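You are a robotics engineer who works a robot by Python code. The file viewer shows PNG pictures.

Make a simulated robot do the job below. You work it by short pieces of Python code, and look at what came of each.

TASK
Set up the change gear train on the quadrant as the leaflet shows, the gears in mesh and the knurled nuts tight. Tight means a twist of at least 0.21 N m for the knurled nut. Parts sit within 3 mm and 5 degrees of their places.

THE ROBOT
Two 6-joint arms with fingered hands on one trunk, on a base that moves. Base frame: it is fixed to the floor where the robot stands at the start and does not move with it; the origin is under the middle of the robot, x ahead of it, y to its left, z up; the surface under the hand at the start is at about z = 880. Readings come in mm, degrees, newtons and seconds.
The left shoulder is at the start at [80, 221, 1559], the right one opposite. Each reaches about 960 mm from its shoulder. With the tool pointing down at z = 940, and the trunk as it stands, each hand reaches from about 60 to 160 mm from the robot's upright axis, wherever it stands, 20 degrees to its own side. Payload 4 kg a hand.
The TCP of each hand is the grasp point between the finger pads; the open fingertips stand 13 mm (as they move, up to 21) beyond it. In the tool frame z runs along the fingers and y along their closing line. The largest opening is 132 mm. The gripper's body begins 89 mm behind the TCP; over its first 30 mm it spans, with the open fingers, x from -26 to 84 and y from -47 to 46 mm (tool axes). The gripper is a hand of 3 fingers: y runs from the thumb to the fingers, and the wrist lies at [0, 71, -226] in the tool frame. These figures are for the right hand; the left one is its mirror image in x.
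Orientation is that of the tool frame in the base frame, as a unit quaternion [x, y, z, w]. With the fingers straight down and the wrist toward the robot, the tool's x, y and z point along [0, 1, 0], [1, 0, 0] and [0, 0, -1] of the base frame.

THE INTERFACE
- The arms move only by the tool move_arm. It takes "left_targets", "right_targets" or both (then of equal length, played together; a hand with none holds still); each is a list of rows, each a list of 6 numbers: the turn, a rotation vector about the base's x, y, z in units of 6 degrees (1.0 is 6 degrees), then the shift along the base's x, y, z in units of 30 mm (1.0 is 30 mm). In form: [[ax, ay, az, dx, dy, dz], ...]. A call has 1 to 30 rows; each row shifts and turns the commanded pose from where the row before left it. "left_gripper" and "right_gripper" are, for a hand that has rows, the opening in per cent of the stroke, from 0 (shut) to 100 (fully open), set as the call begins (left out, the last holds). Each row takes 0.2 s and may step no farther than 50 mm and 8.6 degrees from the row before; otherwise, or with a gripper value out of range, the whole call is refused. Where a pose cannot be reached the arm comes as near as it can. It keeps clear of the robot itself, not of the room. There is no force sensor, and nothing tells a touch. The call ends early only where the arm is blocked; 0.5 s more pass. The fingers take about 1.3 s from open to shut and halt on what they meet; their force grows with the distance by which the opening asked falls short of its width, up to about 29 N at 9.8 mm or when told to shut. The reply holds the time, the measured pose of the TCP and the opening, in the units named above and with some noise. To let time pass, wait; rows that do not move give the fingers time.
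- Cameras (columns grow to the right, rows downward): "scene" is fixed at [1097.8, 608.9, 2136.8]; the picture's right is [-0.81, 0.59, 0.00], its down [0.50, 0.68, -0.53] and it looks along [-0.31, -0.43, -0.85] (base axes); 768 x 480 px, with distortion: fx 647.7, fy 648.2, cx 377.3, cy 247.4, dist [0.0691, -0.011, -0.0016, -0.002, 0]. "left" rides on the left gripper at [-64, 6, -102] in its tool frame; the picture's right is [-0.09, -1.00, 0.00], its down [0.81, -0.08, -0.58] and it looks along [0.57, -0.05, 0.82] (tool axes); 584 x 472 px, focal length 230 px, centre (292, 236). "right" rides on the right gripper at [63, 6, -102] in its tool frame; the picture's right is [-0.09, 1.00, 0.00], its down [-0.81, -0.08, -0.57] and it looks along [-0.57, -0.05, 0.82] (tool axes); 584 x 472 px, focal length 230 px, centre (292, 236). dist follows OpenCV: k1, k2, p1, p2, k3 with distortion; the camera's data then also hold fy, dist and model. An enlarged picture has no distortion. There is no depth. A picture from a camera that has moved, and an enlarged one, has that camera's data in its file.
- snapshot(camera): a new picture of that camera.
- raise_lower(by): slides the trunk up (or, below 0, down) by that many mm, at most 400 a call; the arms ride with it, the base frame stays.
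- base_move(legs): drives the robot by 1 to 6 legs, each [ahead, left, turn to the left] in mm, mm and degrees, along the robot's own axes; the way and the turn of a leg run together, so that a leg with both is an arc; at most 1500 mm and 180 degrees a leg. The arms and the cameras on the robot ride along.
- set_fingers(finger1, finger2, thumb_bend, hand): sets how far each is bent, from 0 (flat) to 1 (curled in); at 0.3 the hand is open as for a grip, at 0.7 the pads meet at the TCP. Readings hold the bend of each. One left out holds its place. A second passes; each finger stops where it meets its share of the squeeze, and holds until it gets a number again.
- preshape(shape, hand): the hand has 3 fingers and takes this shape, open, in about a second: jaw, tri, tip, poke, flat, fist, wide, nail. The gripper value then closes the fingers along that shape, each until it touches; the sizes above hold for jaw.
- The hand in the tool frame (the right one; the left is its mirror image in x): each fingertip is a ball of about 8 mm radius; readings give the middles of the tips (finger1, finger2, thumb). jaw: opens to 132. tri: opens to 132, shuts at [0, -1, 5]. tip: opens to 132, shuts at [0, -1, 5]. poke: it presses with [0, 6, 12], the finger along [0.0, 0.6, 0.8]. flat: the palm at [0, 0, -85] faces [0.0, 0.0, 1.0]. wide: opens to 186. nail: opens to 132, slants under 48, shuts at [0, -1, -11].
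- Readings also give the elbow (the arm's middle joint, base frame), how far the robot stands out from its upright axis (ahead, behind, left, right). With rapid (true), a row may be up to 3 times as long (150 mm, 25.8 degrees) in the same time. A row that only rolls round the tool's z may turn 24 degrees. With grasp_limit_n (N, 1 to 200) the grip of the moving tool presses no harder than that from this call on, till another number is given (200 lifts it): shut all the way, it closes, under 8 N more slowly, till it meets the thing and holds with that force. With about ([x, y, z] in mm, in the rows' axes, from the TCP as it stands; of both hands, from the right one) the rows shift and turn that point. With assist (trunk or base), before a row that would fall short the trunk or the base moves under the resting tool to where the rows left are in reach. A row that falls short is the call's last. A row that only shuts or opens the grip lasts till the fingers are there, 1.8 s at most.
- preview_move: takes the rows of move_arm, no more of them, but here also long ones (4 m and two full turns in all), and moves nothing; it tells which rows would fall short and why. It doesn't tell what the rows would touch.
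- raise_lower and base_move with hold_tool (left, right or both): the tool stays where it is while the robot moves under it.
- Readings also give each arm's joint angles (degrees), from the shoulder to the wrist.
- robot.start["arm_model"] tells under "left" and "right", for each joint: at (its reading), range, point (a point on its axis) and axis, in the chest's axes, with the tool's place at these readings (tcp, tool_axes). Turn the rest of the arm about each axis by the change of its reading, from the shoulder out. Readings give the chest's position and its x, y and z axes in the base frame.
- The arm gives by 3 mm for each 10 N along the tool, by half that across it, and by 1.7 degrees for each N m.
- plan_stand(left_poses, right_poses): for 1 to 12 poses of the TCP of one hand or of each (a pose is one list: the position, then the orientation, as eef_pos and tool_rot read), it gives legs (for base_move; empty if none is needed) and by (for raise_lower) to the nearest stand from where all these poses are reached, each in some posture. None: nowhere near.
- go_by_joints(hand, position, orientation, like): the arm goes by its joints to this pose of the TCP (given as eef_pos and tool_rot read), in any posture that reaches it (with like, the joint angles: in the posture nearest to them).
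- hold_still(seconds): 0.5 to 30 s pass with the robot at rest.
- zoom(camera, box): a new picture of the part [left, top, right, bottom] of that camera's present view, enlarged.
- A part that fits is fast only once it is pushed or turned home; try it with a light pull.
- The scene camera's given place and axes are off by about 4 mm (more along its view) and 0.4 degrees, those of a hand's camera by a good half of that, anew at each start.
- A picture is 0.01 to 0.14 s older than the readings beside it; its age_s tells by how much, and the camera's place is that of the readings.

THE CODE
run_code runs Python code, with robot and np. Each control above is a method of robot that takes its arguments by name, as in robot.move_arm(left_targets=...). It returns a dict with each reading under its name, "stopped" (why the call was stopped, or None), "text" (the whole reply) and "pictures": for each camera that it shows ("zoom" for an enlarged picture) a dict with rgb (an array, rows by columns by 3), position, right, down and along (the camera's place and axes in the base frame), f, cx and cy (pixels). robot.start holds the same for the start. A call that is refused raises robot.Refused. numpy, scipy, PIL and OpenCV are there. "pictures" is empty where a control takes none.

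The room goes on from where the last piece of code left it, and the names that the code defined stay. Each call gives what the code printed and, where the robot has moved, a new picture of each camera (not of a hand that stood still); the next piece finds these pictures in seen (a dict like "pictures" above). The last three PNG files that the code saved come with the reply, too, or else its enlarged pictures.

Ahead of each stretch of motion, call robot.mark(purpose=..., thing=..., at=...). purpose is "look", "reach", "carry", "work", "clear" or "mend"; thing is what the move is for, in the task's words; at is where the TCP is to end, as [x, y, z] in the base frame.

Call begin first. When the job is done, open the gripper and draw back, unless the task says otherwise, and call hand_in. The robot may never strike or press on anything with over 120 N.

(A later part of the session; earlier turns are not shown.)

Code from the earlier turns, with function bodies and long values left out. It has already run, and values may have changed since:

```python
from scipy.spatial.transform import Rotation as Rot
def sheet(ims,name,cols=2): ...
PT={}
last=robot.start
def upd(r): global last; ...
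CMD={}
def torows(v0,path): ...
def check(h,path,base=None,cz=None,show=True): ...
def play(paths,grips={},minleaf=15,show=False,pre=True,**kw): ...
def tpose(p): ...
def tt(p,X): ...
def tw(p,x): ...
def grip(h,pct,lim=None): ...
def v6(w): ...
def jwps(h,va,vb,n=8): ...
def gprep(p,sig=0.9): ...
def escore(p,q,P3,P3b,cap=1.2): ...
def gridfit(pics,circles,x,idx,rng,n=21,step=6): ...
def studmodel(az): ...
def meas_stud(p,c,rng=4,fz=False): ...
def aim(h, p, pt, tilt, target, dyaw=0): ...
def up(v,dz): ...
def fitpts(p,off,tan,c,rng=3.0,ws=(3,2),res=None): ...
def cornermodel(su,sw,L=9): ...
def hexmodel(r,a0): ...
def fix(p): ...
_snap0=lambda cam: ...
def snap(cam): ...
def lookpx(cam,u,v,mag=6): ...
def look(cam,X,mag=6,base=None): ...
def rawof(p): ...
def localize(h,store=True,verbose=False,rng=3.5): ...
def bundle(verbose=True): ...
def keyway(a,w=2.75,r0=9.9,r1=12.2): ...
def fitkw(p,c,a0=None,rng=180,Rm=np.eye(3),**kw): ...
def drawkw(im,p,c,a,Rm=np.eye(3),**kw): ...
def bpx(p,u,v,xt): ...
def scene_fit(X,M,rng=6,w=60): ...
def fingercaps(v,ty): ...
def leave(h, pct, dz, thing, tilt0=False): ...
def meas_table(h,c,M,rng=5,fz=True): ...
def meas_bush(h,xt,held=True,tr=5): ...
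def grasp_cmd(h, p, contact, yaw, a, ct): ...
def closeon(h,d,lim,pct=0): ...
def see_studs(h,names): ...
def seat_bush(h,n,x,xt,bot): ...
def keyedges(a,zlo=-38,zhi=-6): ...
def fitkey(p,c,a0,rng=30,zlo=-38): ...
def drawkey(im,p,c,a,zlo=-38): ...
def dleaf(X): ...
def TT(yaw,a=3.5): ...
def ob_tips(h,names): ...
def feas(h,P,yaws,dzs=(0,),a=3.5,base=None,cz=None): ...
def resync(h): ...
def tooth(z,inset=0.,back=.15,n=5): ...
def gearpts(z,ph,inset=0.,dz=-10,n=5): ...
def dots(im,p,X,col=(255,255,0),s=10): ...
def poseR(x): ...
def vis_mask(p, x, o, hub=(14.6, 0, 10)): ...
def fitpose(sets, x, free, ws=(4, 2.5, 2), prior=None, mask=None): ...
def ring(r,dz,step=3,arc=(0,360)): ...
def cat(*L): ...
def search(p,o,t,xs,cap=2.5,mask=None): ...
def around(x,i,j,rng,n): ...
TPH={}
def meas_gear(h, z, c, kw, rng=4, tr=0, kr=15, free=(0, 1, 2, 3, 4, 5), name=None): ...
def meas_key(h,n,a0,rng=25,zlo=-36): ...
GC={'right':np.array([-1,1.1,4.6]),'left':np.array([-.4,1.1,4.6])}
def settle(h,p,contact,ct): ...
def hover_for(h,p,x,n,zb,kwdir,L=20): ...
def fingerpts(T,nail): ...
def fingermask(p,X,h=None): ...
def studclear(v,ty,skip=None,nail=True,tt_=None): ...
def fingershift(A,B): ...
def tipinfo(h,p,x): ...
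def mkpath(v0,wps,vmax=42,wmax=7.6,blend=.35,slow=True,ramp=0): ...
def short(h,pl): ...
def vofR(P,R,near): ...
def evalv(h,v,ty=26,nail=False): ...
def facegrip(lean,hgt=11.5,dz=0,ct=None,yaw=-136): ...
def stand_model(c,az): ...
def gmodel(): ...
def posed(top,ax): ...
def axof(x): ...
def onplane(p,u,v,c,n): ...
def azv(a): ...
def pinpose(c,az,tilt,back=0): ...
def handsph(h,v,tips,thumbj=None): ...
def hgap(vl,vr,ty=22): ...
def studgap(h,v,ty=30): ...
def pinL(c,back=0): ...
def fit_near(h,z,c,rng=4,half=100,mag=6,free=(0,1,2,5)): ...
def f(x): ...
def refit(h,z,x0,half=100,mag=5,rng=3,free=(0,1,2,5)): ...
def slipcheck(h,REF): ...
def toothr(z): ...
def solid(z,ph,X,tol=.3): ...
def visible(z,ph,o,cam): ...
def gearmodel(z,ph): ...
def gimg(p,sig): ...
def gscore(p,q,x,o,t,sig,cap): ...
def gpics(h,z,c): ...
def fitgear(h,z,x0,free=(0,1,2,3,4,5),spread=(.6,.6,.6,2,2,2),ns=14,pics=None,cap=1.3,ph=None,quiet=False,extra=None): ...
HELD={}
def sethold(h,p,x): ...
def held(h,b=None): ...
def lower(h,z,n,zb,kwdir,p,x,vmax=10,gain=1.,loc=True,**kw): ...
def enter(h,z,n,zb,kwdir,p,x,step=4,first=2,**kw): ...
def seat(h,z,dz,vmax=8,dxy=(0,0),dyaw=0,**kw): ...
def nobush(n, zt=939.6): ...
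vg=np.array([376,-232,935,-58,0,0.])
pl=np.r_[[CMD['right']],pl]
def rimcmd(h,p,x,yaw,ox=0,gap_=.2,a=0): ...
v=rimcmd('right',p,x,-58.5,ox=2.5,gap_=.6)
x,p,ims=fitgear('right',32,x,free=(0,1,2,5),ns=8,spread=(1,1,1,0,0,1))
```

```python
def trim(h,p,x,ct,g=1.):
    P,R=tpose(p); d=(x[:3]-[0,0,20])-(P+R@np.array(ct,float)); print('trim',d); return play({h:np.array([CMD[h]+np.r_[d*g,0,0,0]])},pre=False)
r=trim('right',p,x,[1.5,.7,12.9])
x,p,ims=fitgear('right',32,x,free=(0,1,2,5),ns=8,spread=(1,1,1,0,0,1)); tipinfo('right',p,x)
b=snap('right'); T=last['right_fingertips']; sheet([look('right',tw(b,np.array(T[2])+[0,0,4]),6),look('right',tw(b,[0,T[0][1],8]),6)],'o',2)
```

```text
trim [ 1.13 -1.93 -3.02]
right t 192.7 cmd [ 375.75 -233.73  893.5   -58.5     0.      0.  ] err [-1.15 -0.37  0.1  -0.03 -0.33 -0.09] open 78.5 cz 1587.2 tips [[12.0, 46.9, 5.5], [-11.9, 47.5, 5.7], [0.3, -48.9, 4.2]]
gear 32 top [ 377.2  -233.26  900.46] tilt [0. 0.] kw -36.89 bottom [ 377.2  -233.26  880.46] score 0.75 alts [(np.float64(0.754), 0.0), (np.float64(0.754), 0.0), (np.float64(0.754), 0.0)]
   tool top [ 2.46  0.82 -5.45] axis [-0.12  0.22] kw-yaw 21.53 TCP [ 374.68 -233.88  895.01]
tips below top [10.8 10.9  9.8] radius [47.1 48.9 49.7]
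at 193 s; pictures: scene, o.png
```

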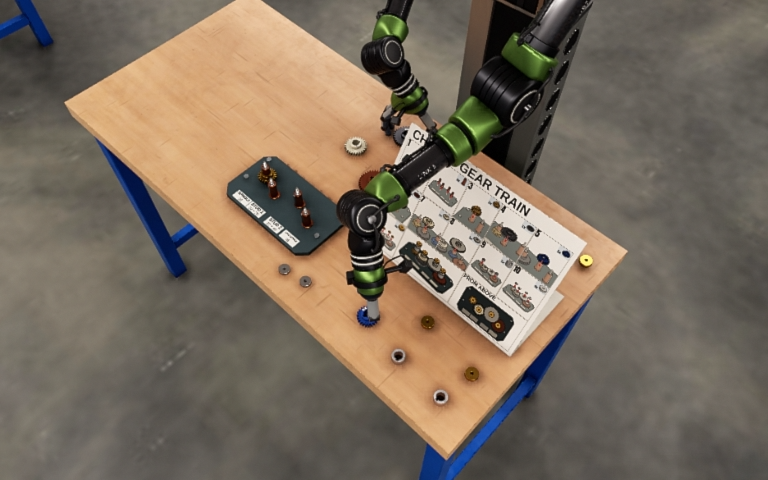

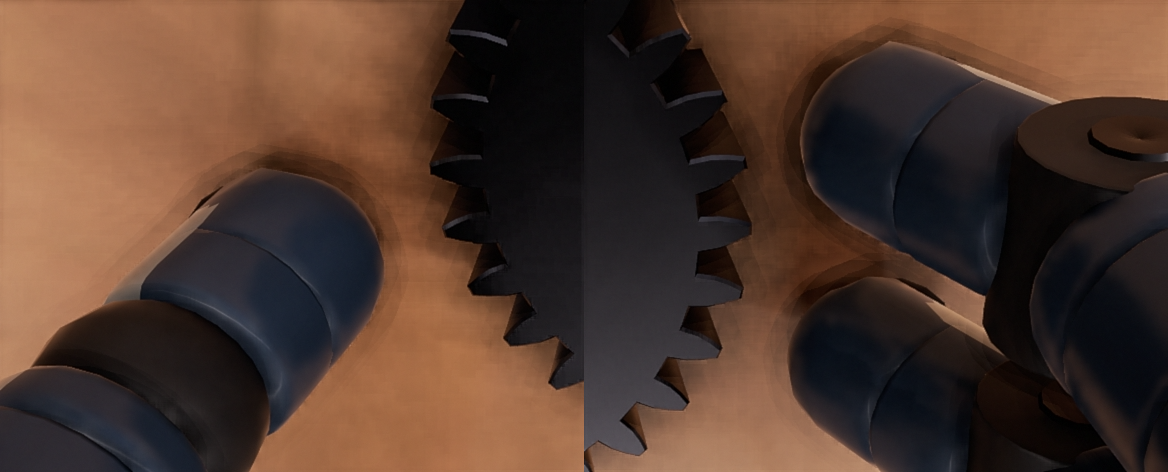

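```python
r=play({'right':np.array([up(CMD['right'],-1.6)])},pre=False)
x,p,ims=fitgear('right',32,x,free=(0,1,2,5),ns=6,spread=(.5,.5,.8,0,0,.5)); tipinfo('right',p,x)
b=snap('right'); T=last['right_fingertips']; sheet([look('right',tw(b,np.array(T[2])+[0,0,4]),6),look('right',tw(b,[0,T[0][1],8]),6)],'o',2)
```

```text
right t 193.4 cmd [ 375.75 -233.73  891.9   -58.5     0.      0.  ] err [-1.25 -0.47  1.3  -0.07 -0.41 -0.23] open 77.9 cz 1586.5 tips [[12.0, 46.9, 5.5], [-12.0, 47.9, 5.2], [0.3, -48.9, 4.2]]
gear 32 top [ 377.53 -232.44  900.77] tilt [0. 0.] kw -36.97 bottom [ 377.53 -232.44  880.77] score 0.77 alts [(np.float64(0.766), 0.0), (np.float64(0.766), 0.0), (np.float64(0.766), 0.0)]
   tool top [ 2.56  0.81 -5.9 ] axis [-0.1   0.49] kw-yaw 21.49 TCP [ 374.94 -233.14  894.87]
tips below top [11.  10.7 10.5] radius [47.1 49.4 49.7]
at 193 s; pictures: scene, o.png
```

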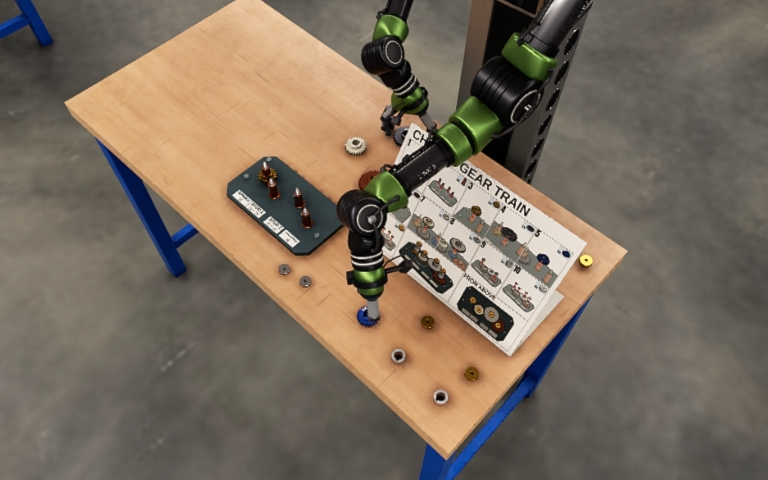

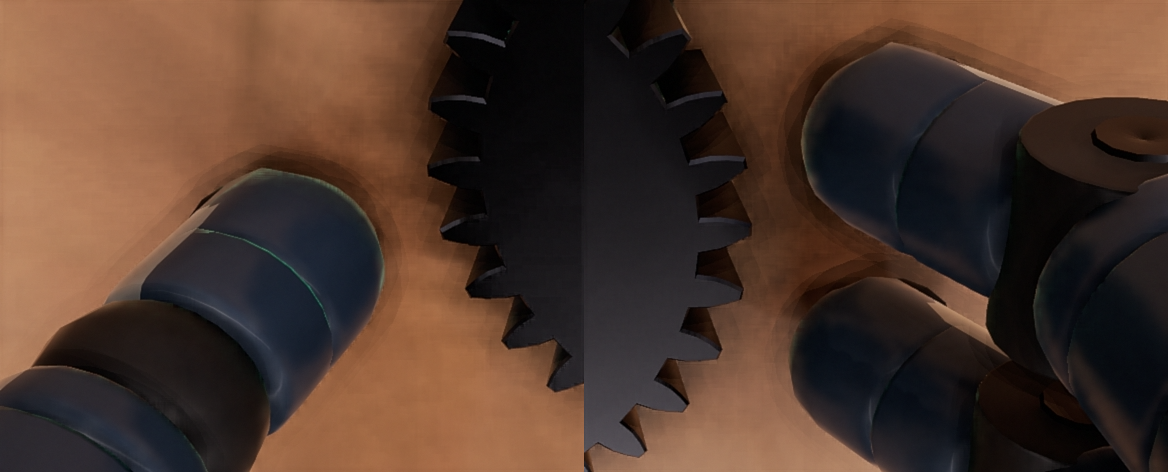

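```python
def tsum(h): T=np.array(last[h+'_fingertips']); return round(float((T[0,1]+T[1,1])/2-T[2,1]),1)
r=grip('right',0); r=upd(robot.hold_still(seconds=.5)); print('sum',tsum('right'),r['right_opening'],r['right_fingertips'])
x,p,ims=fitgear('right',32,x,ns=8); tipinfo('right',p,x); sheet(ims+[snap('right')],'o',3)
```

```text
grip t 194.3 65.1 [[11.7, 40.1, 5.3], [-12.3, 40.3, 4.8], [-0.4, -40.0, 4.3]] None
sum 79.6 62.4 [[11.7, 40.1, 5.3], [-11.8, 38.1, 4.6], [-1.0, -40.5, 4.4]]
gear 32 top [ 377.67 -231.74  900.19] tilt [0.07 0.03] kw -37.21 bottom [ 377.66 -231.72  880.19] score 0.75 alts [(np.float64(0.752), 0.0), (np.float64(0.752), 0.0), (np.float64(0.752), 0.0)]
   tool top [ 3.01  0.61 -5.53] axis [-0.08  0.3 ] kw-yaw 21.34 TCP [ 374.79 -232.82  894.66]
tips below top [10.6  9.9 10.1] radius [40.5 40.4 41.3]
at 195 s; pictures: scene, right, o.png
```

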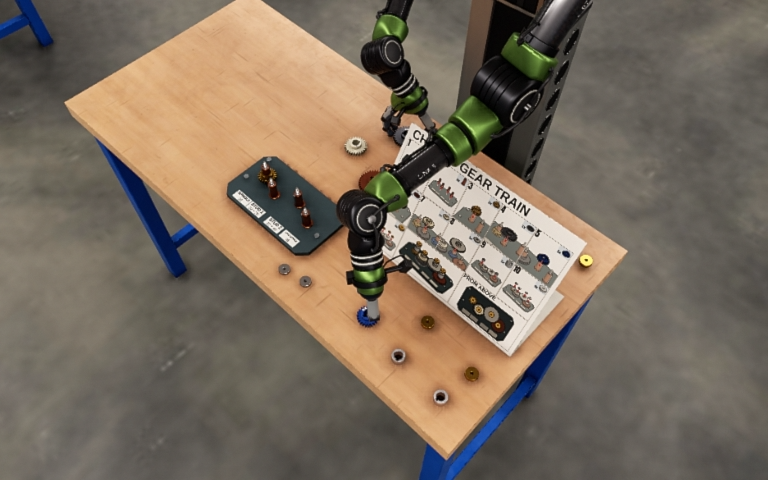

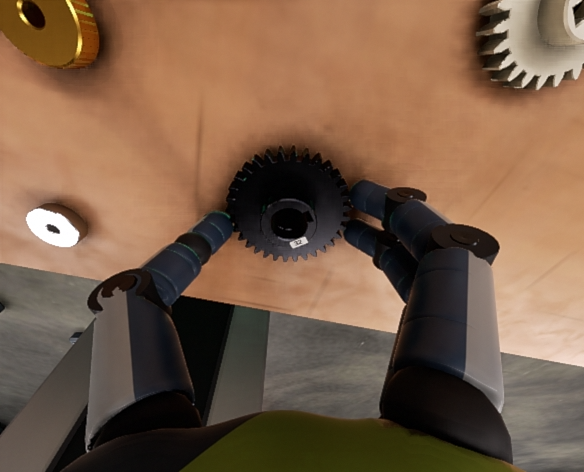

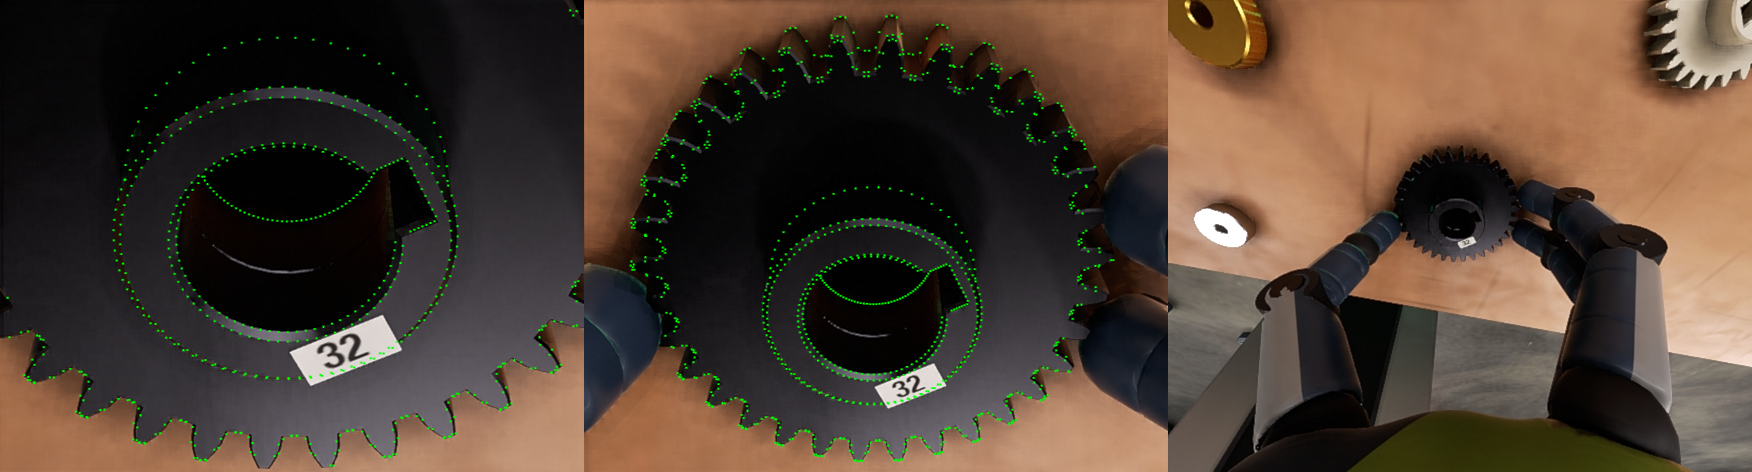

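```python
sethold('right',p,x); H0=HELD['right']
def slip(h,p,x,H0):
    P,R=tpose(p); M=H0[1].T@(R.T@poseR(x)); print('slip',(tt(p,x[:3])-H0[0]).round(2),np.degrees(Rot.from_matrix(H0[1]@M@H0[1].T).as_rotvec()).round(2),'sum',tsum(h),last[h+'_opening'])
robot.mark(purpose='carry',thing='32-tooth gear',at=[744.,-269.,976.])
r=play({'right':mkpath(CMD['right'],[up(CMD['right'],14)],vmax=5,slow=False)},pre=False)
x,p,ims=fitgear('right',32,held('right'),ns=8); tipinfo('right',p,x); slip('right',p,x,H0); sheet(ims,'o',2)
```

```text
right t 195.9 cmd [ 375.75 -233.73  905.9   -58.5     0.      0.  ] err [-1.35 -0.77 -1.4   0.08 -0.03  0.11] open 49.0 cz 1585.9 tips [[11.7, 34.7, 5.3], [-12.2, 30.1, 4.1], [0.1, -30.0, 1.1]]
gear 32 top [ 377.61 -231.32  903.79] tilt [0.3  0.21] kw -36.59 bottom [ 377.54 -231.22  883.79] score 0.76 alts [(np.float64(0.763), 0.0), (np.float64(0.514), 5.6), (np.float64(0.335), 8.0)]
   tool top [5.55 1.08 1.  ] axis [-0.16  0.32] kw-yaw 21.88 TCP [ 372.32 -233.3   904.81]
tips below top [4.1 2.9 0.3] radius [34.2 34.  31.6]
slip [2.53 0.48 6.52] [ 0.02  0.08 -0.54] sum 62.4 49.0
at 196 s; pictures: scene, right, o.png
```

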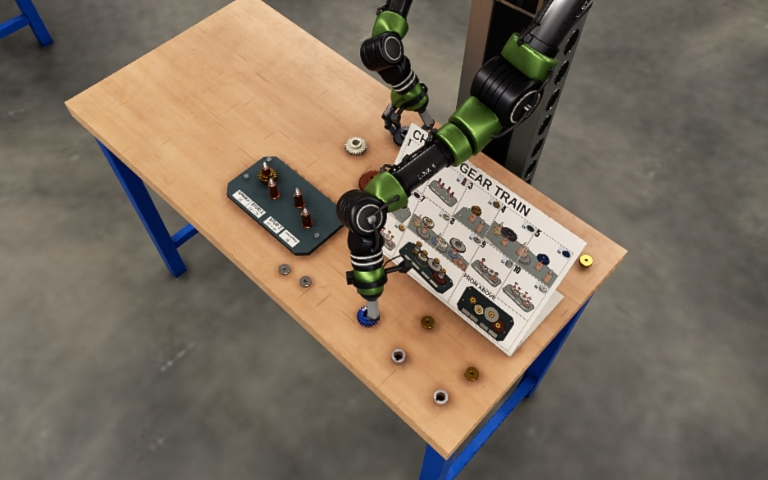

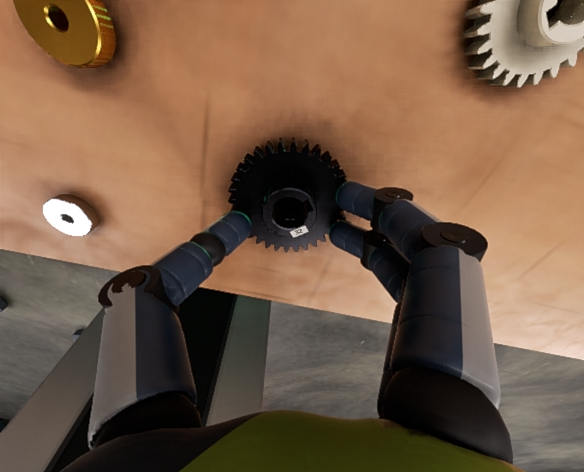

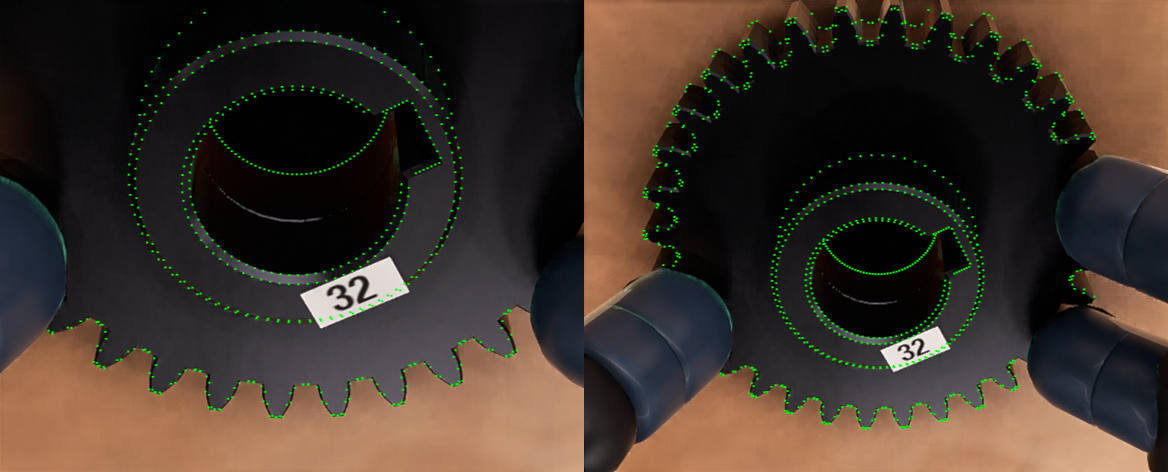

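```python
r=upd(robot.hold_still(seconds=.5)); print('sum',tsum('right'),r['right_opening'],r['right_fingertips'],r['right_eef_pos'])
x,p,ims=fitgear('right',32,x-[0,0,2,0,0,0],ns=14,spread=(1.5,1.5,1.5,2,2,2)); tipinfo('right',p,x); sheet(ims+[snap('right')],'o',3)
```

```text
sum 62.4 49.0 [[11.7, 34.7, 5.3], [-12.2, 30.1, 4.1], [0.1, -30.0, 1.1]] [374.5, -234.3, 904.8]
gear 32 top [ 377.67 -231.18  904.07] tilt [0.24 0.14] kw -36.58 bottom [ 377.62 -231.09  884.07] score 0.74 alts [(np.float64(0.74), 0.0), (np.float64(0.74), 0.0), (np.float64(0.74), 0.0)]
   tool top [5.53 1.06 1.01] axis [-0.18  0.22] kw-yaw 21.89 TCP [ 372.41 -233.16  905.1 ]
tips below top [4.2 2.9 0.2] radius [34.2 34.  31.5]
at 196 s; pictures: scene, o.png
```

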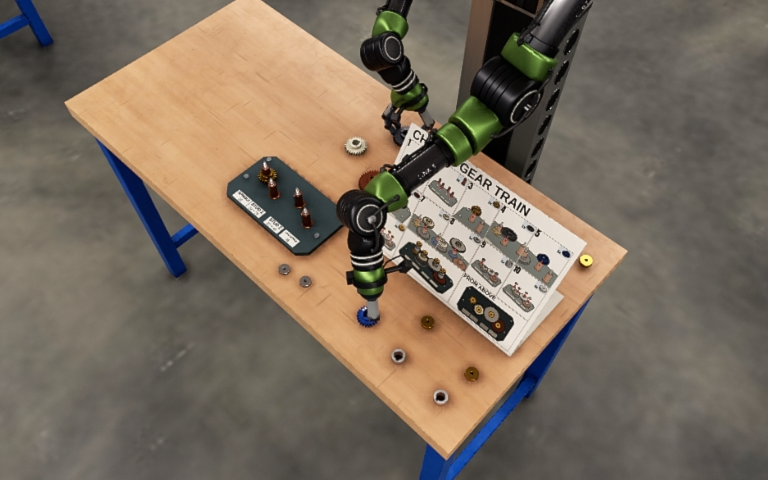

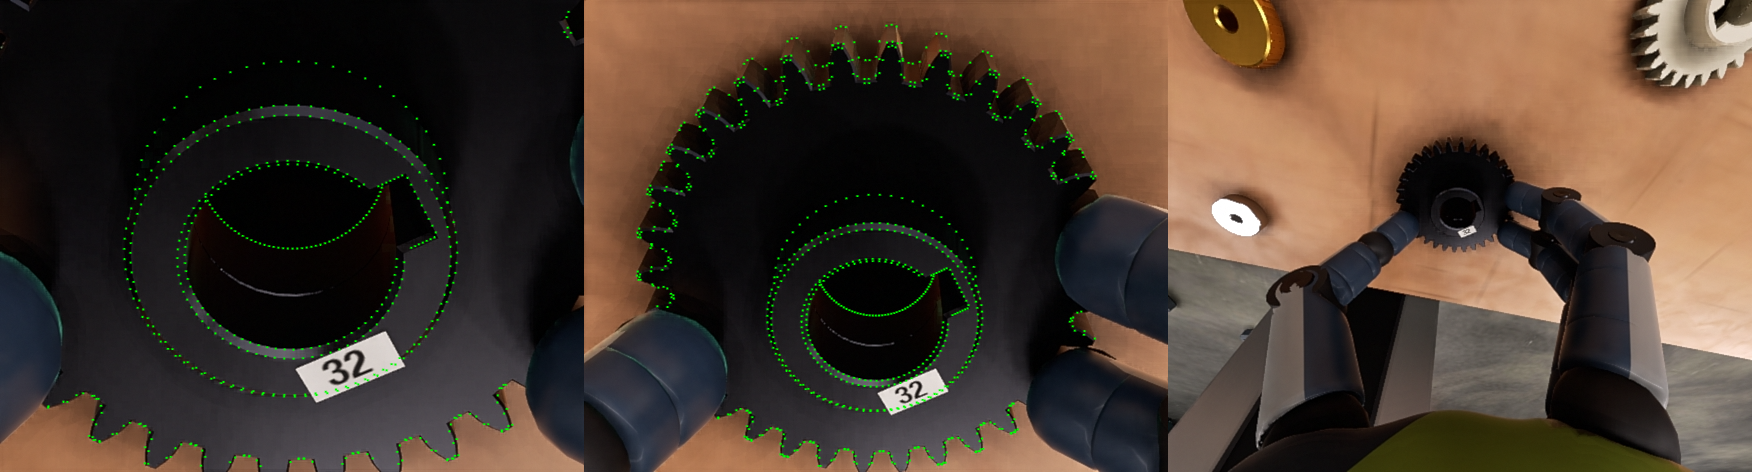

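```python
y,pp,im=meas_table('right',[409,-124,895.7],[(13.45,0),(3.3,-.5)],5); y2,pp2,im2=meas_table('right',[308,-116,888.4],[(12.55,0),(3.3,-.5)],5)
b=snap('right'); T=last['right_fingertips']
sheet([look('right',tw(b,np.array(T[2])+[0,-3,4]),6),look('right',tw(b,[0,T[0][1]+3,8]),6),look('scene',[376,-232,895],6),im],'o',2)
```

```text
part [ 408.82 -122.41  894.49] 13.4:69/0.74 3.3:116/0.18 tool [ 88.99 -75.35  10.41] picTCP [ 372.41 -233.16  905.1 ]
part [ 306.83 -115.64  888.03] 12.6:112/0.24 3.3:92/0.47 tool [   5.62 -134.45   17.19] picTCP [ 372.41 -233.16  905.1 ]
at 196 s; pictures: o.png
```

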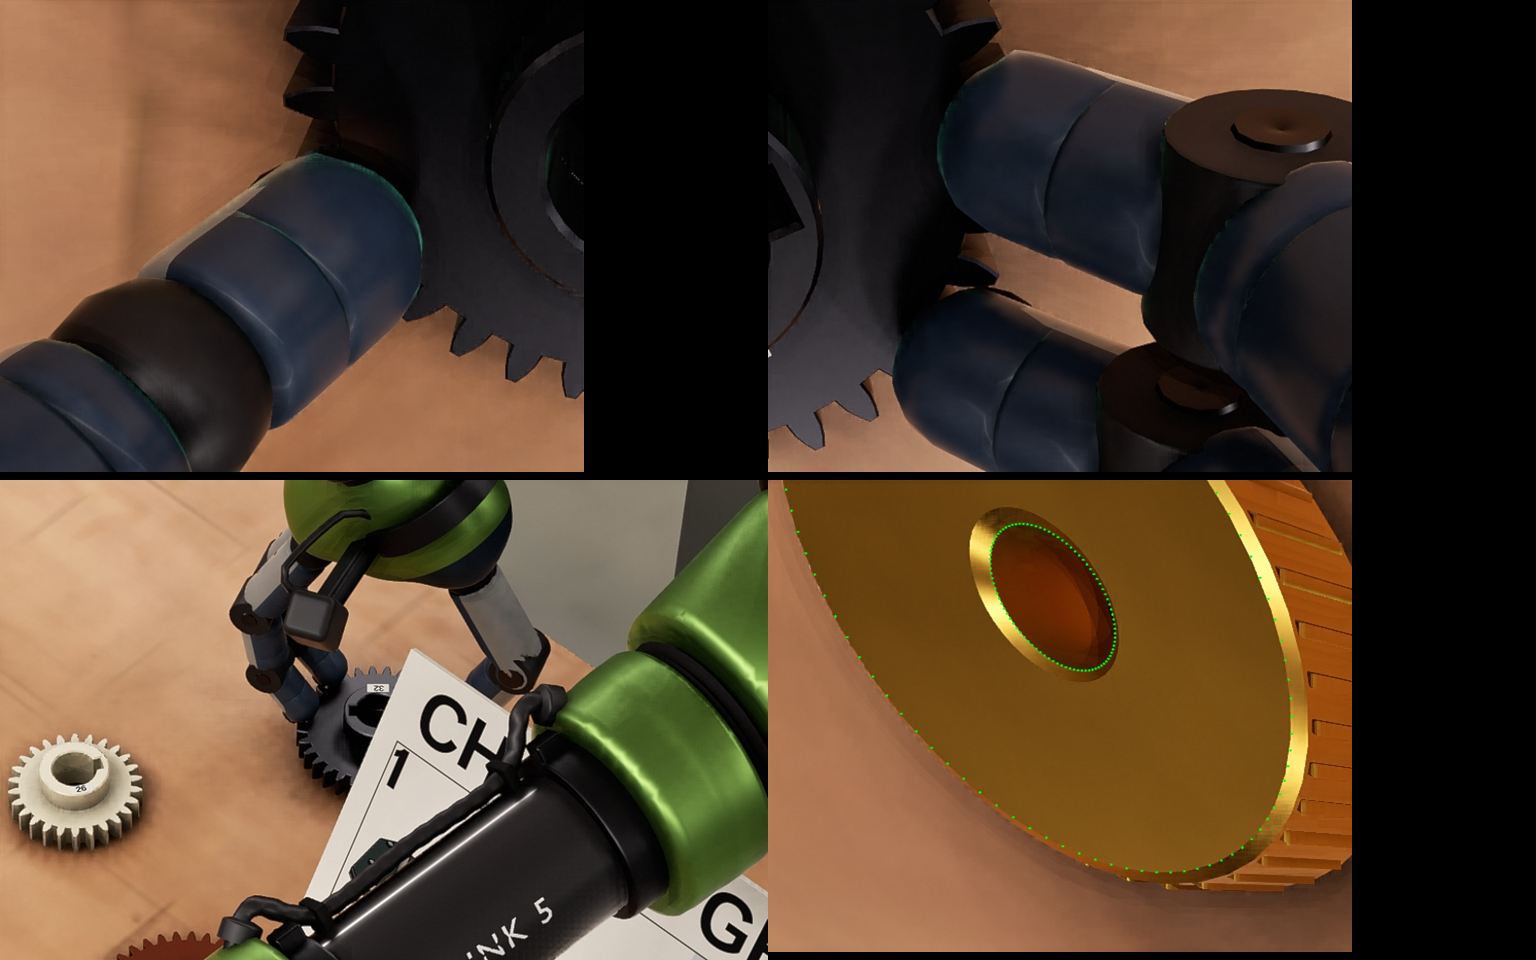

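```python
robot.mark(purpose='mend',thing='32-tooth gear',at=[377.,-232.,894.])
v0=up(CMD['right'],-3.5); r=play({'right':np.array([v0])},pre=False)
P,R=tpose(p); d=R@(np.array([5.53,1.06,0])-[-1,.7,0]); v1=v0+np.r_[d[:2],-6.5,0,0,0]; print(v1)
r=play({'right':np.r_[[v0,v0],mkpath(v0,[v1],vmax=4,slow=False)]},{'right':55},pre=False)
x,p,ims=fitgear('right',32,np.r_[x[:2],900.2,0,0,x[5]],free=(0,1,2,5),ns=10,spread=(1,1,1,0,0,1)); tipinfo('right',p,x); sheet(ims,'o',2)
```

```text
right t 197.0 cmd [ 375.75 -233.73  902.4   -58.5     0.      0.  ] err [-2.95 -1.77 -0.1   0.08 -0.03  0.11] open 49.0 cz 1586.0 tips [[11.7, 34.7, 5.3], [-12.2, 30.1, 4.1], [0.1, -30.0, 1.1]]
[ 381.51 -230.62  895.9   -58.5     0.      0.  ]
right t 199.4 cmd [ 381.51 -230.62  895.9   -58.5     0.      0.  ] err [-2.31  0.22  0.2   0.08 -0.03  0.11] open 73.1 cz 1586.0 tips [[11.7, 44.1, 4.7], [-11.5, 45.5, 4.3], [-0.2, -45.9, 3.7]]
gear 32 top [ 379.83 -232.25  899.89] tilt [0. 0.] kw -36.77 bottom [ 379.83 -232.25  879.89] score 0.77 alts [(np.float64(0.769), 0.0), (np.float64(0.769), 0.0), (np.float64(0.769), 0.0)]
   tool top [-1.52  0.58 -3.67] axis [-0.1  -0.01] kw-yaw 21.80 TCP [ 380.83 -230.97  896.21]
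tips below top [8.4 8.  7.4] radius [45.5 46.  46.5]
at 199 s; pictures: scene, right, o.png
```

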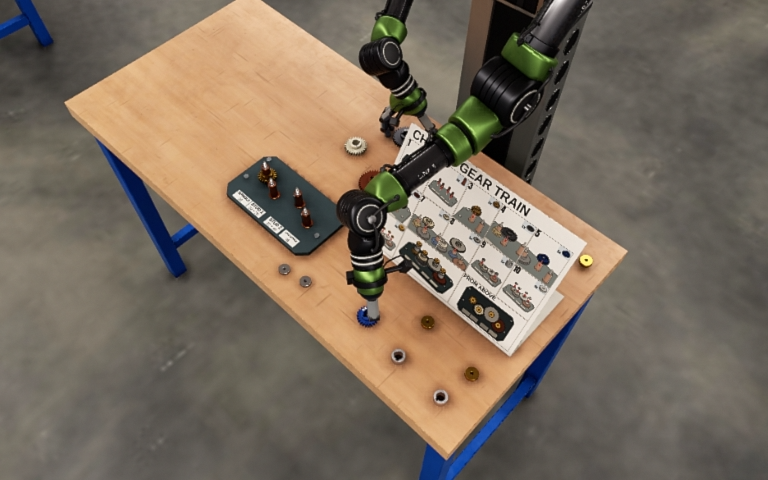

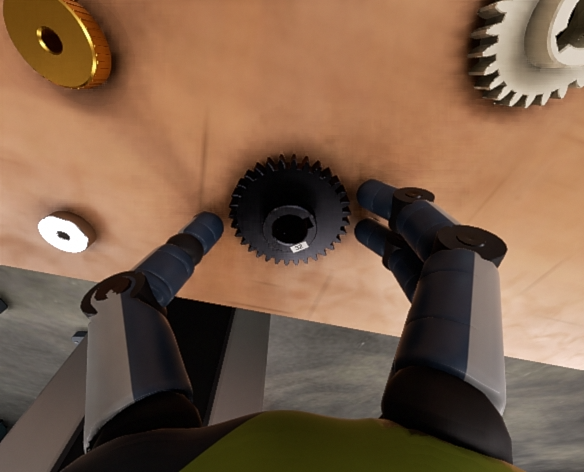

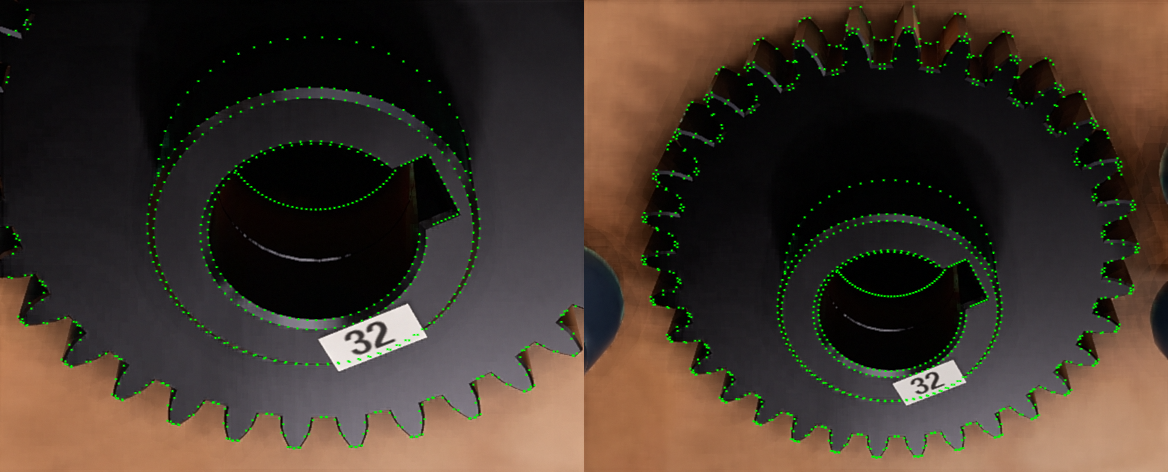

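```python
v=CMD['right'].copy(); v[2]-=1.9; v[4:]=TT(-58.5,.5)
r=play({'right':np.array([v])},pre=False)
x,p,ims=fitgear('right',32,x,free=(0,1,2,5),ns=6,spread=(.5,.5,.8,0,0,.5)); tipinfo('right',p,x)
```

```text
right t 200.2 cmd [ 381.51 -230.62  894.    -58.5    -0.43   -0.26] err [-1.71  0.12 -0.   -0.03  0.16 -0.05] open 73.0 cz 1586.0 tips [[11.7, 44.1, 4.7], [-11.5, 45.5, 4.3], [-0.2, -45.9, 3.7]]
gear 32 top [ 379.21 -230.84  900.33] tilt [0. 0.] kw -36.71 bottom [ 379.21 -230.84  880.33] score 0.77 alts [(np.float64(0.766), 0.0), (np.float64(0.766), 0.0), (np.float64(0.766), 0.0)]
   tool top [-1.21  0.58 -5.59] axis [0.02 0.35] kw-yaw 21.81 TCP [ 379.96 -229.74  894.74]
tips below top [10.   9.6  9.6] radius [45.5 46.1 46.4]
at 200 s; pictures: scene, 976_zoom.png, 977_zoom.png
```

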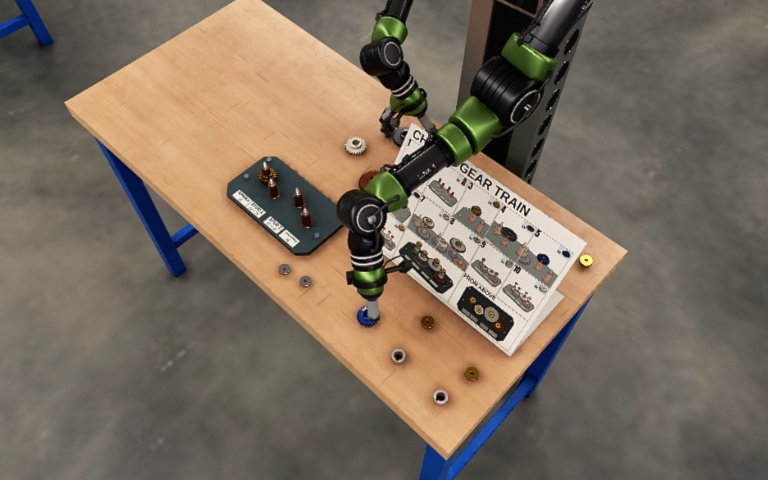

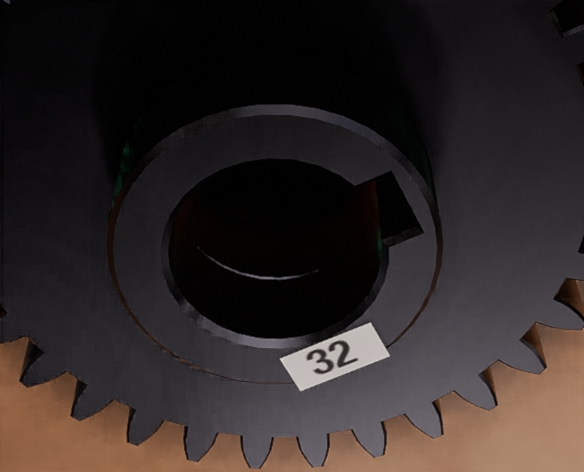

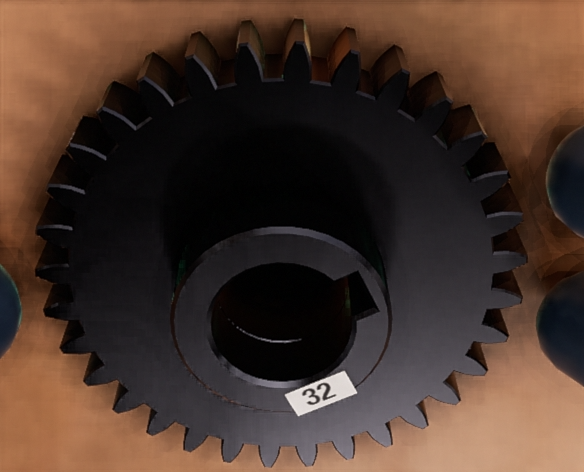

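```python
def squeeze(h,n=3,lim=None,pct=0):
    r=grip(h,pct,lim); prev=None
    for i in range(n):
        r=upd(robot.hold_still(seconds=.5)); print(' t',r['time_s'],'sum',tsum(h),'open',r[h+'_opening'],r[h+'_fingertips'],r[h+'_bend'],r[h+'_eef_pos'])
        if prev is not None and abs(prev-r[h+'_opening'])<.4: break
        prev=r[h+'_opening']
squeeze('right')
x,p,ims=fitgear('right',32,x,ns=8); tipinfo('right',p,x)
b=snap('right'); T=last['right_fingertips']; sheet([look('right',tw(b,np.array(T[2])+[0,3,2]),6),look('right',tw(b,[0,T[0][1]-3,6]),6)],'o',2)
```

```text
grip t 201.1 61.4 [[12.5, 38.9, 5.1], [-12.4, 38.8, 4.8], [-0.1, -38.6, 3.8]] None
 t 201.6 sum 74.6 open 58.3 [[11.7, 37.1, 4.9], [-11.9, 37.7, 5.2], [0.1, -37.2, 3.5]] [0.52, 0.52, 0.52] [380.1, -230.2, 894.5]
 t 202.1 sum 74.6 open 58.3 [[11.7, 37.1, 4.9], [-11.9, 37.7, 5.2], [0.1, -37.2, 3.5]] [0.52, 0.52, 0.52] [380.1, -230.1, 894.5]
gear 32 top [ 378.54 -231.78  900.23] tilt [-0.04  0.05] kw -35.83 bottom [ 378.52 -231.79  880.23] score 0.76 alts [(np.float64(0.763), 0.0), (np.float64(0.763), 0.0), (np.float64(0.763), 0.0)]
   tool top [-2.78  1.16 -5.04] axis [0.14 0.36] kw-yaw 22.74 TCP [ 380.33 -229.36  895.18]
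tips below top [ 9.7 10.   8.8] radius [38.8 37.7 38.4]
at 202 s; pictures: scene, right, o.png
```

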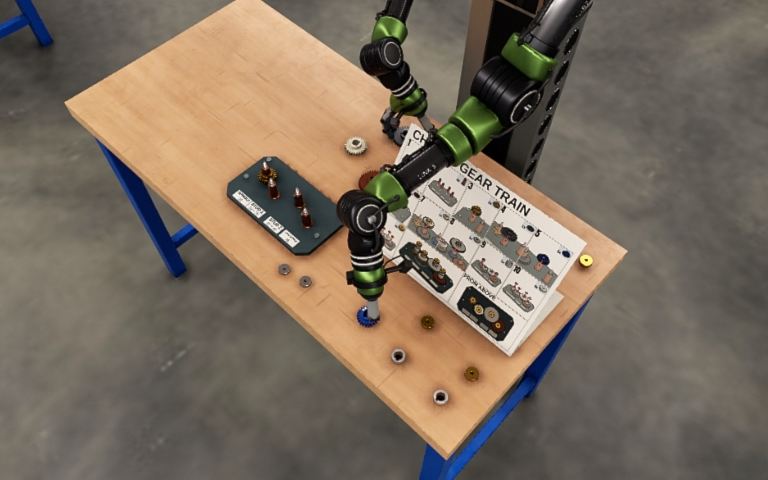

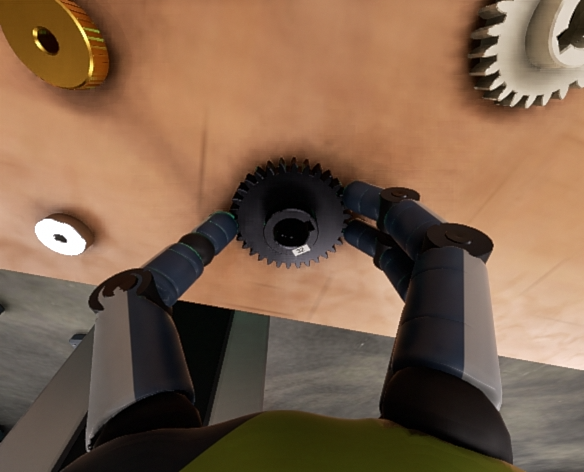

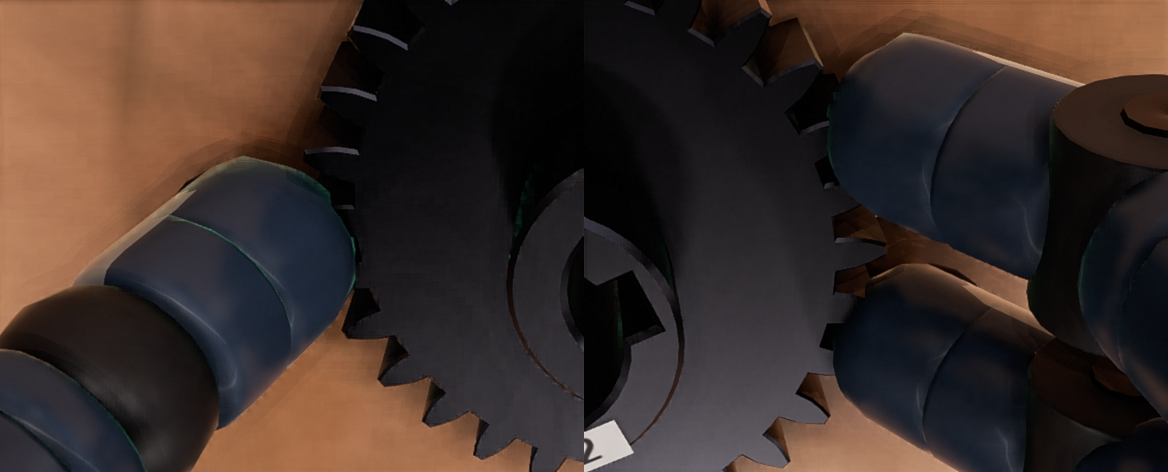

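```python
sethold('right',p,x); H0=HELD['right']
robot.mark(purpose='carry',thing='32-tooth gear',at=[744.,-269.,976.])
r=play({'right':np.array([up(CMD['right'],d) for d in(.7,1.4,2.2,3.2,4.6,6.5)])},pre=False)
x,p,ims=fitgear('right',32,held('right'),ns=10,spread=(.8,.8,1.5,2,2,1)); tipinfo('right',p,x); slip('right',p,x,H0); sheet(ims,'o',2)
```

```text
right t 204.2 cmd [ 381.51 -230.62  900.5   -58.5    -0.43   -0.26] err [ 0.19  0.72 -0.9  -0.07  0.49  0.04] open 51.5 cz 1586.0 tips [[12.1, 32.1, 5.1], [-11.7, 33.8, 5.0], [0.4, -32.3, 3.0]]
gear 32 top [ 377.13 -229.19  904.59] tilt [-3.28 -2.79] kw -42.51 bottom [ 378.1  -230.33  884.65] score 0.42 alts [(np.float64(0.384), 11.8), (np.float64(0.375), 10.9), (np.float64(0.374), 11.2)]
   tool top [-1.64 -2.82 -3.74] axis [-0.64 -4.14] kw-yaw 16.12 TCP [ 380.   -230.75  900.85]
tips below top [11.5 11.3  4.6] radius [36.8 37.3 30. ]
slip [ 1.14 -3.98  1.3 ] [-4.47  1.    6.61] sum 65.2 51.5
at 204 s; pictures: scene, right, o.png
```

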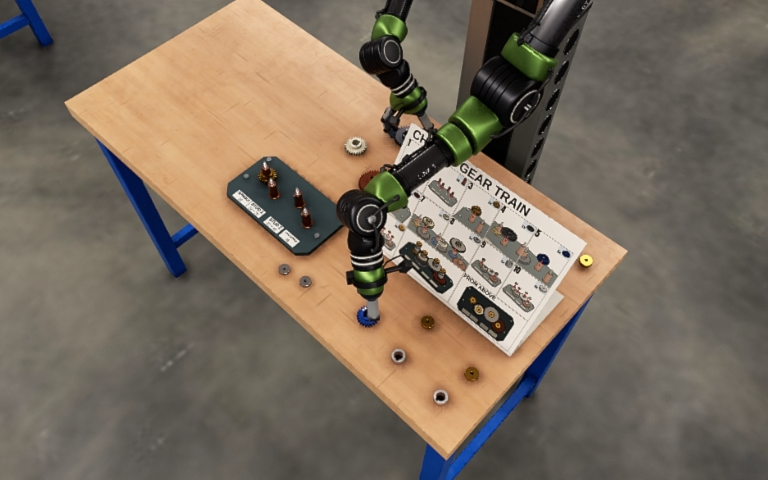

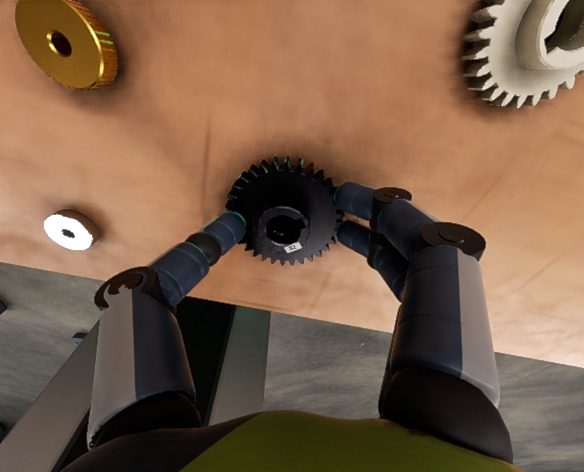

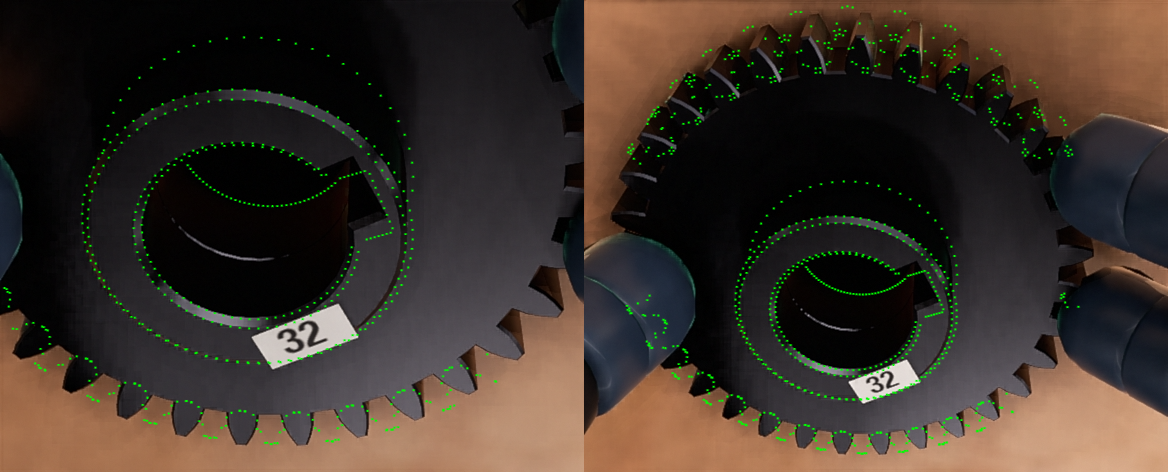

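```python
robot.mark(purpose='mend',thing='32-tooth gear',at=[380.,-231.,894.])
v0=up(CMD['right'],-3.0); v1=CMD['right'].copy(); v1[2]=895.6; v1[4:]=TT(-58.5,1.7); v1[:2]+=[-1.5,-1.0]
r=play({'right':np.array([v0,v0,v0,(v0+v1)/2,v1])},{'right':55},pre=False)
x,p,ims=fitgear('right',32,np.r_[378.5,-231.8,900.2,0,0,-36],free=(0,1,2,5),ns=16,spread=(2,2,1,0,0,2)); tipinfo('right',p,x); sheet(ims,'o',2)
```

```text
right t 205.9 cmd [ 380.01 -231.62  895.6   -58.5    -1.45   -0.89] err [-1.11 -1.68 -1.9  -0.07  0.33  0.22] open 72.5 cz 1586.0 tips [[11.3, 44.1, 4.9], [-12.0, 44.3, 4.7], [0.6, -46.3, 4.5]]
gear 32 top [ 376.98 -229.6   900.18] tilt [0. 0.] kw -36.04 bottom [ 376.98 -229.6   880.18] score 0.76 alts [(np.float64(0.76), 0.0), (np.float64(0.76), 0.0), (np.float64(0.759), 0.0)]
   tool top [-0.33 -2.37 -4.91] axis [-0.03  1.42] kw-yaw 22.55 TCP [ 378.55 -231.56  895.32]
tips below top [ 8.7  8.4 10.5] radius [48.1 48.3 43.7]
at 206 s; pictures: scene, right, o.png
```

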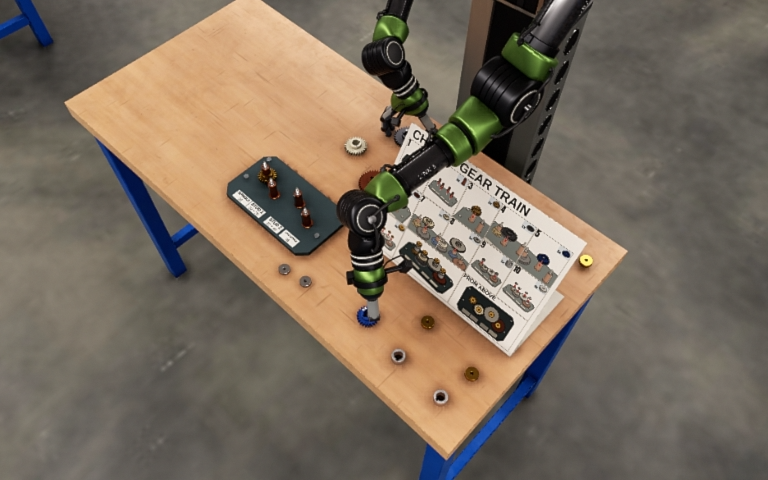

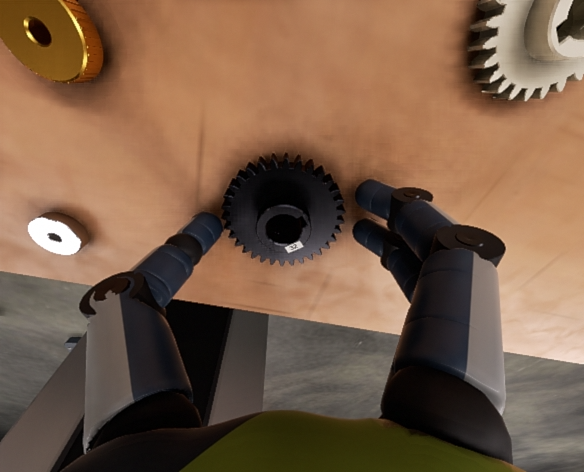

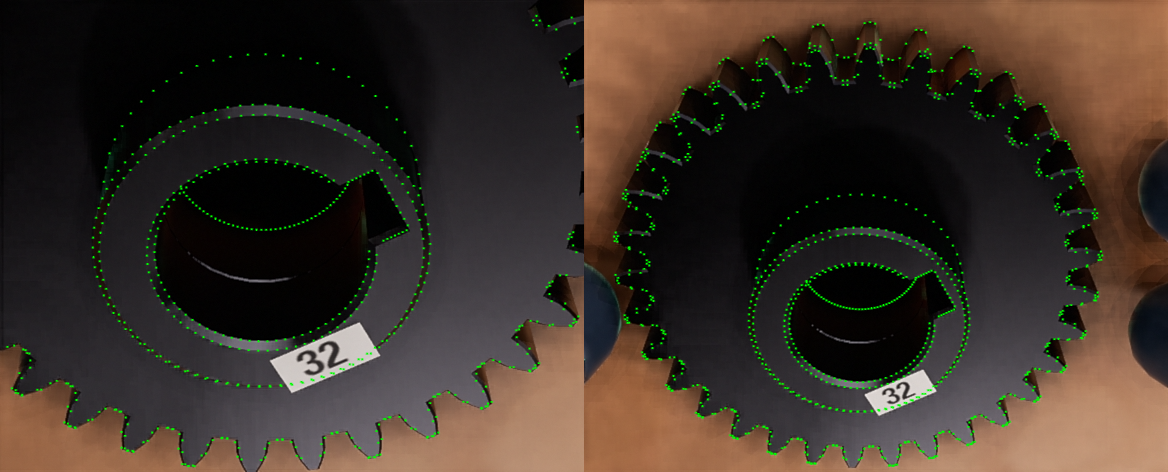

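```python
r=play({'right':np.array([up(CMD['right'],-1.7)])},pre=False)
x,p,ims=fitgear('right',32,x,free=(0,1,2,5),ns=6,spread=(.5,.5,.8,0,0,.5)); tipinfo('right',p,x)
b=snap('right'); T=last['right_fingertips']; sheet([look('right',tw(b,np.array(T[2])+[0,3,2]),6),look('right',tw(b,[0,T[0][1]-3,6]),6)],'o',2)
```

```text
right t 206.3 cmd [ 380.01 -231.62  893.9   -58.5    -1.45   -0.89] err [-1.11 -1.68 -0.3  -0.03  0.22  0.18] open 71.1 cz 1586.0 tips [[11.3, 44.1, 4.9], [-12.0, 44.3, 4.7], [0.1, -45.1, 4.4]]
gear 32 top [ 377.04 -229.52  900.16] tilt [0. 0.] kw -36.03 bottom [ 377.04 -229.52  880.16] score 0.76 alts [(np.float64(0.764), 0.0), (np.float64(0.764), 0.0), (np.float64(0.764), 0.0)]
   tool top [-0.28 -2.37 -4.99] axis [-0.03  1.43] kw-yaw 22.53 TCP [ 378.57 -231.5   895.22]
tips below top [ 8.7  8.5 10.5] radius [48.1 48.3 42.5]
at 206 s; pictures: scene, o.png
```

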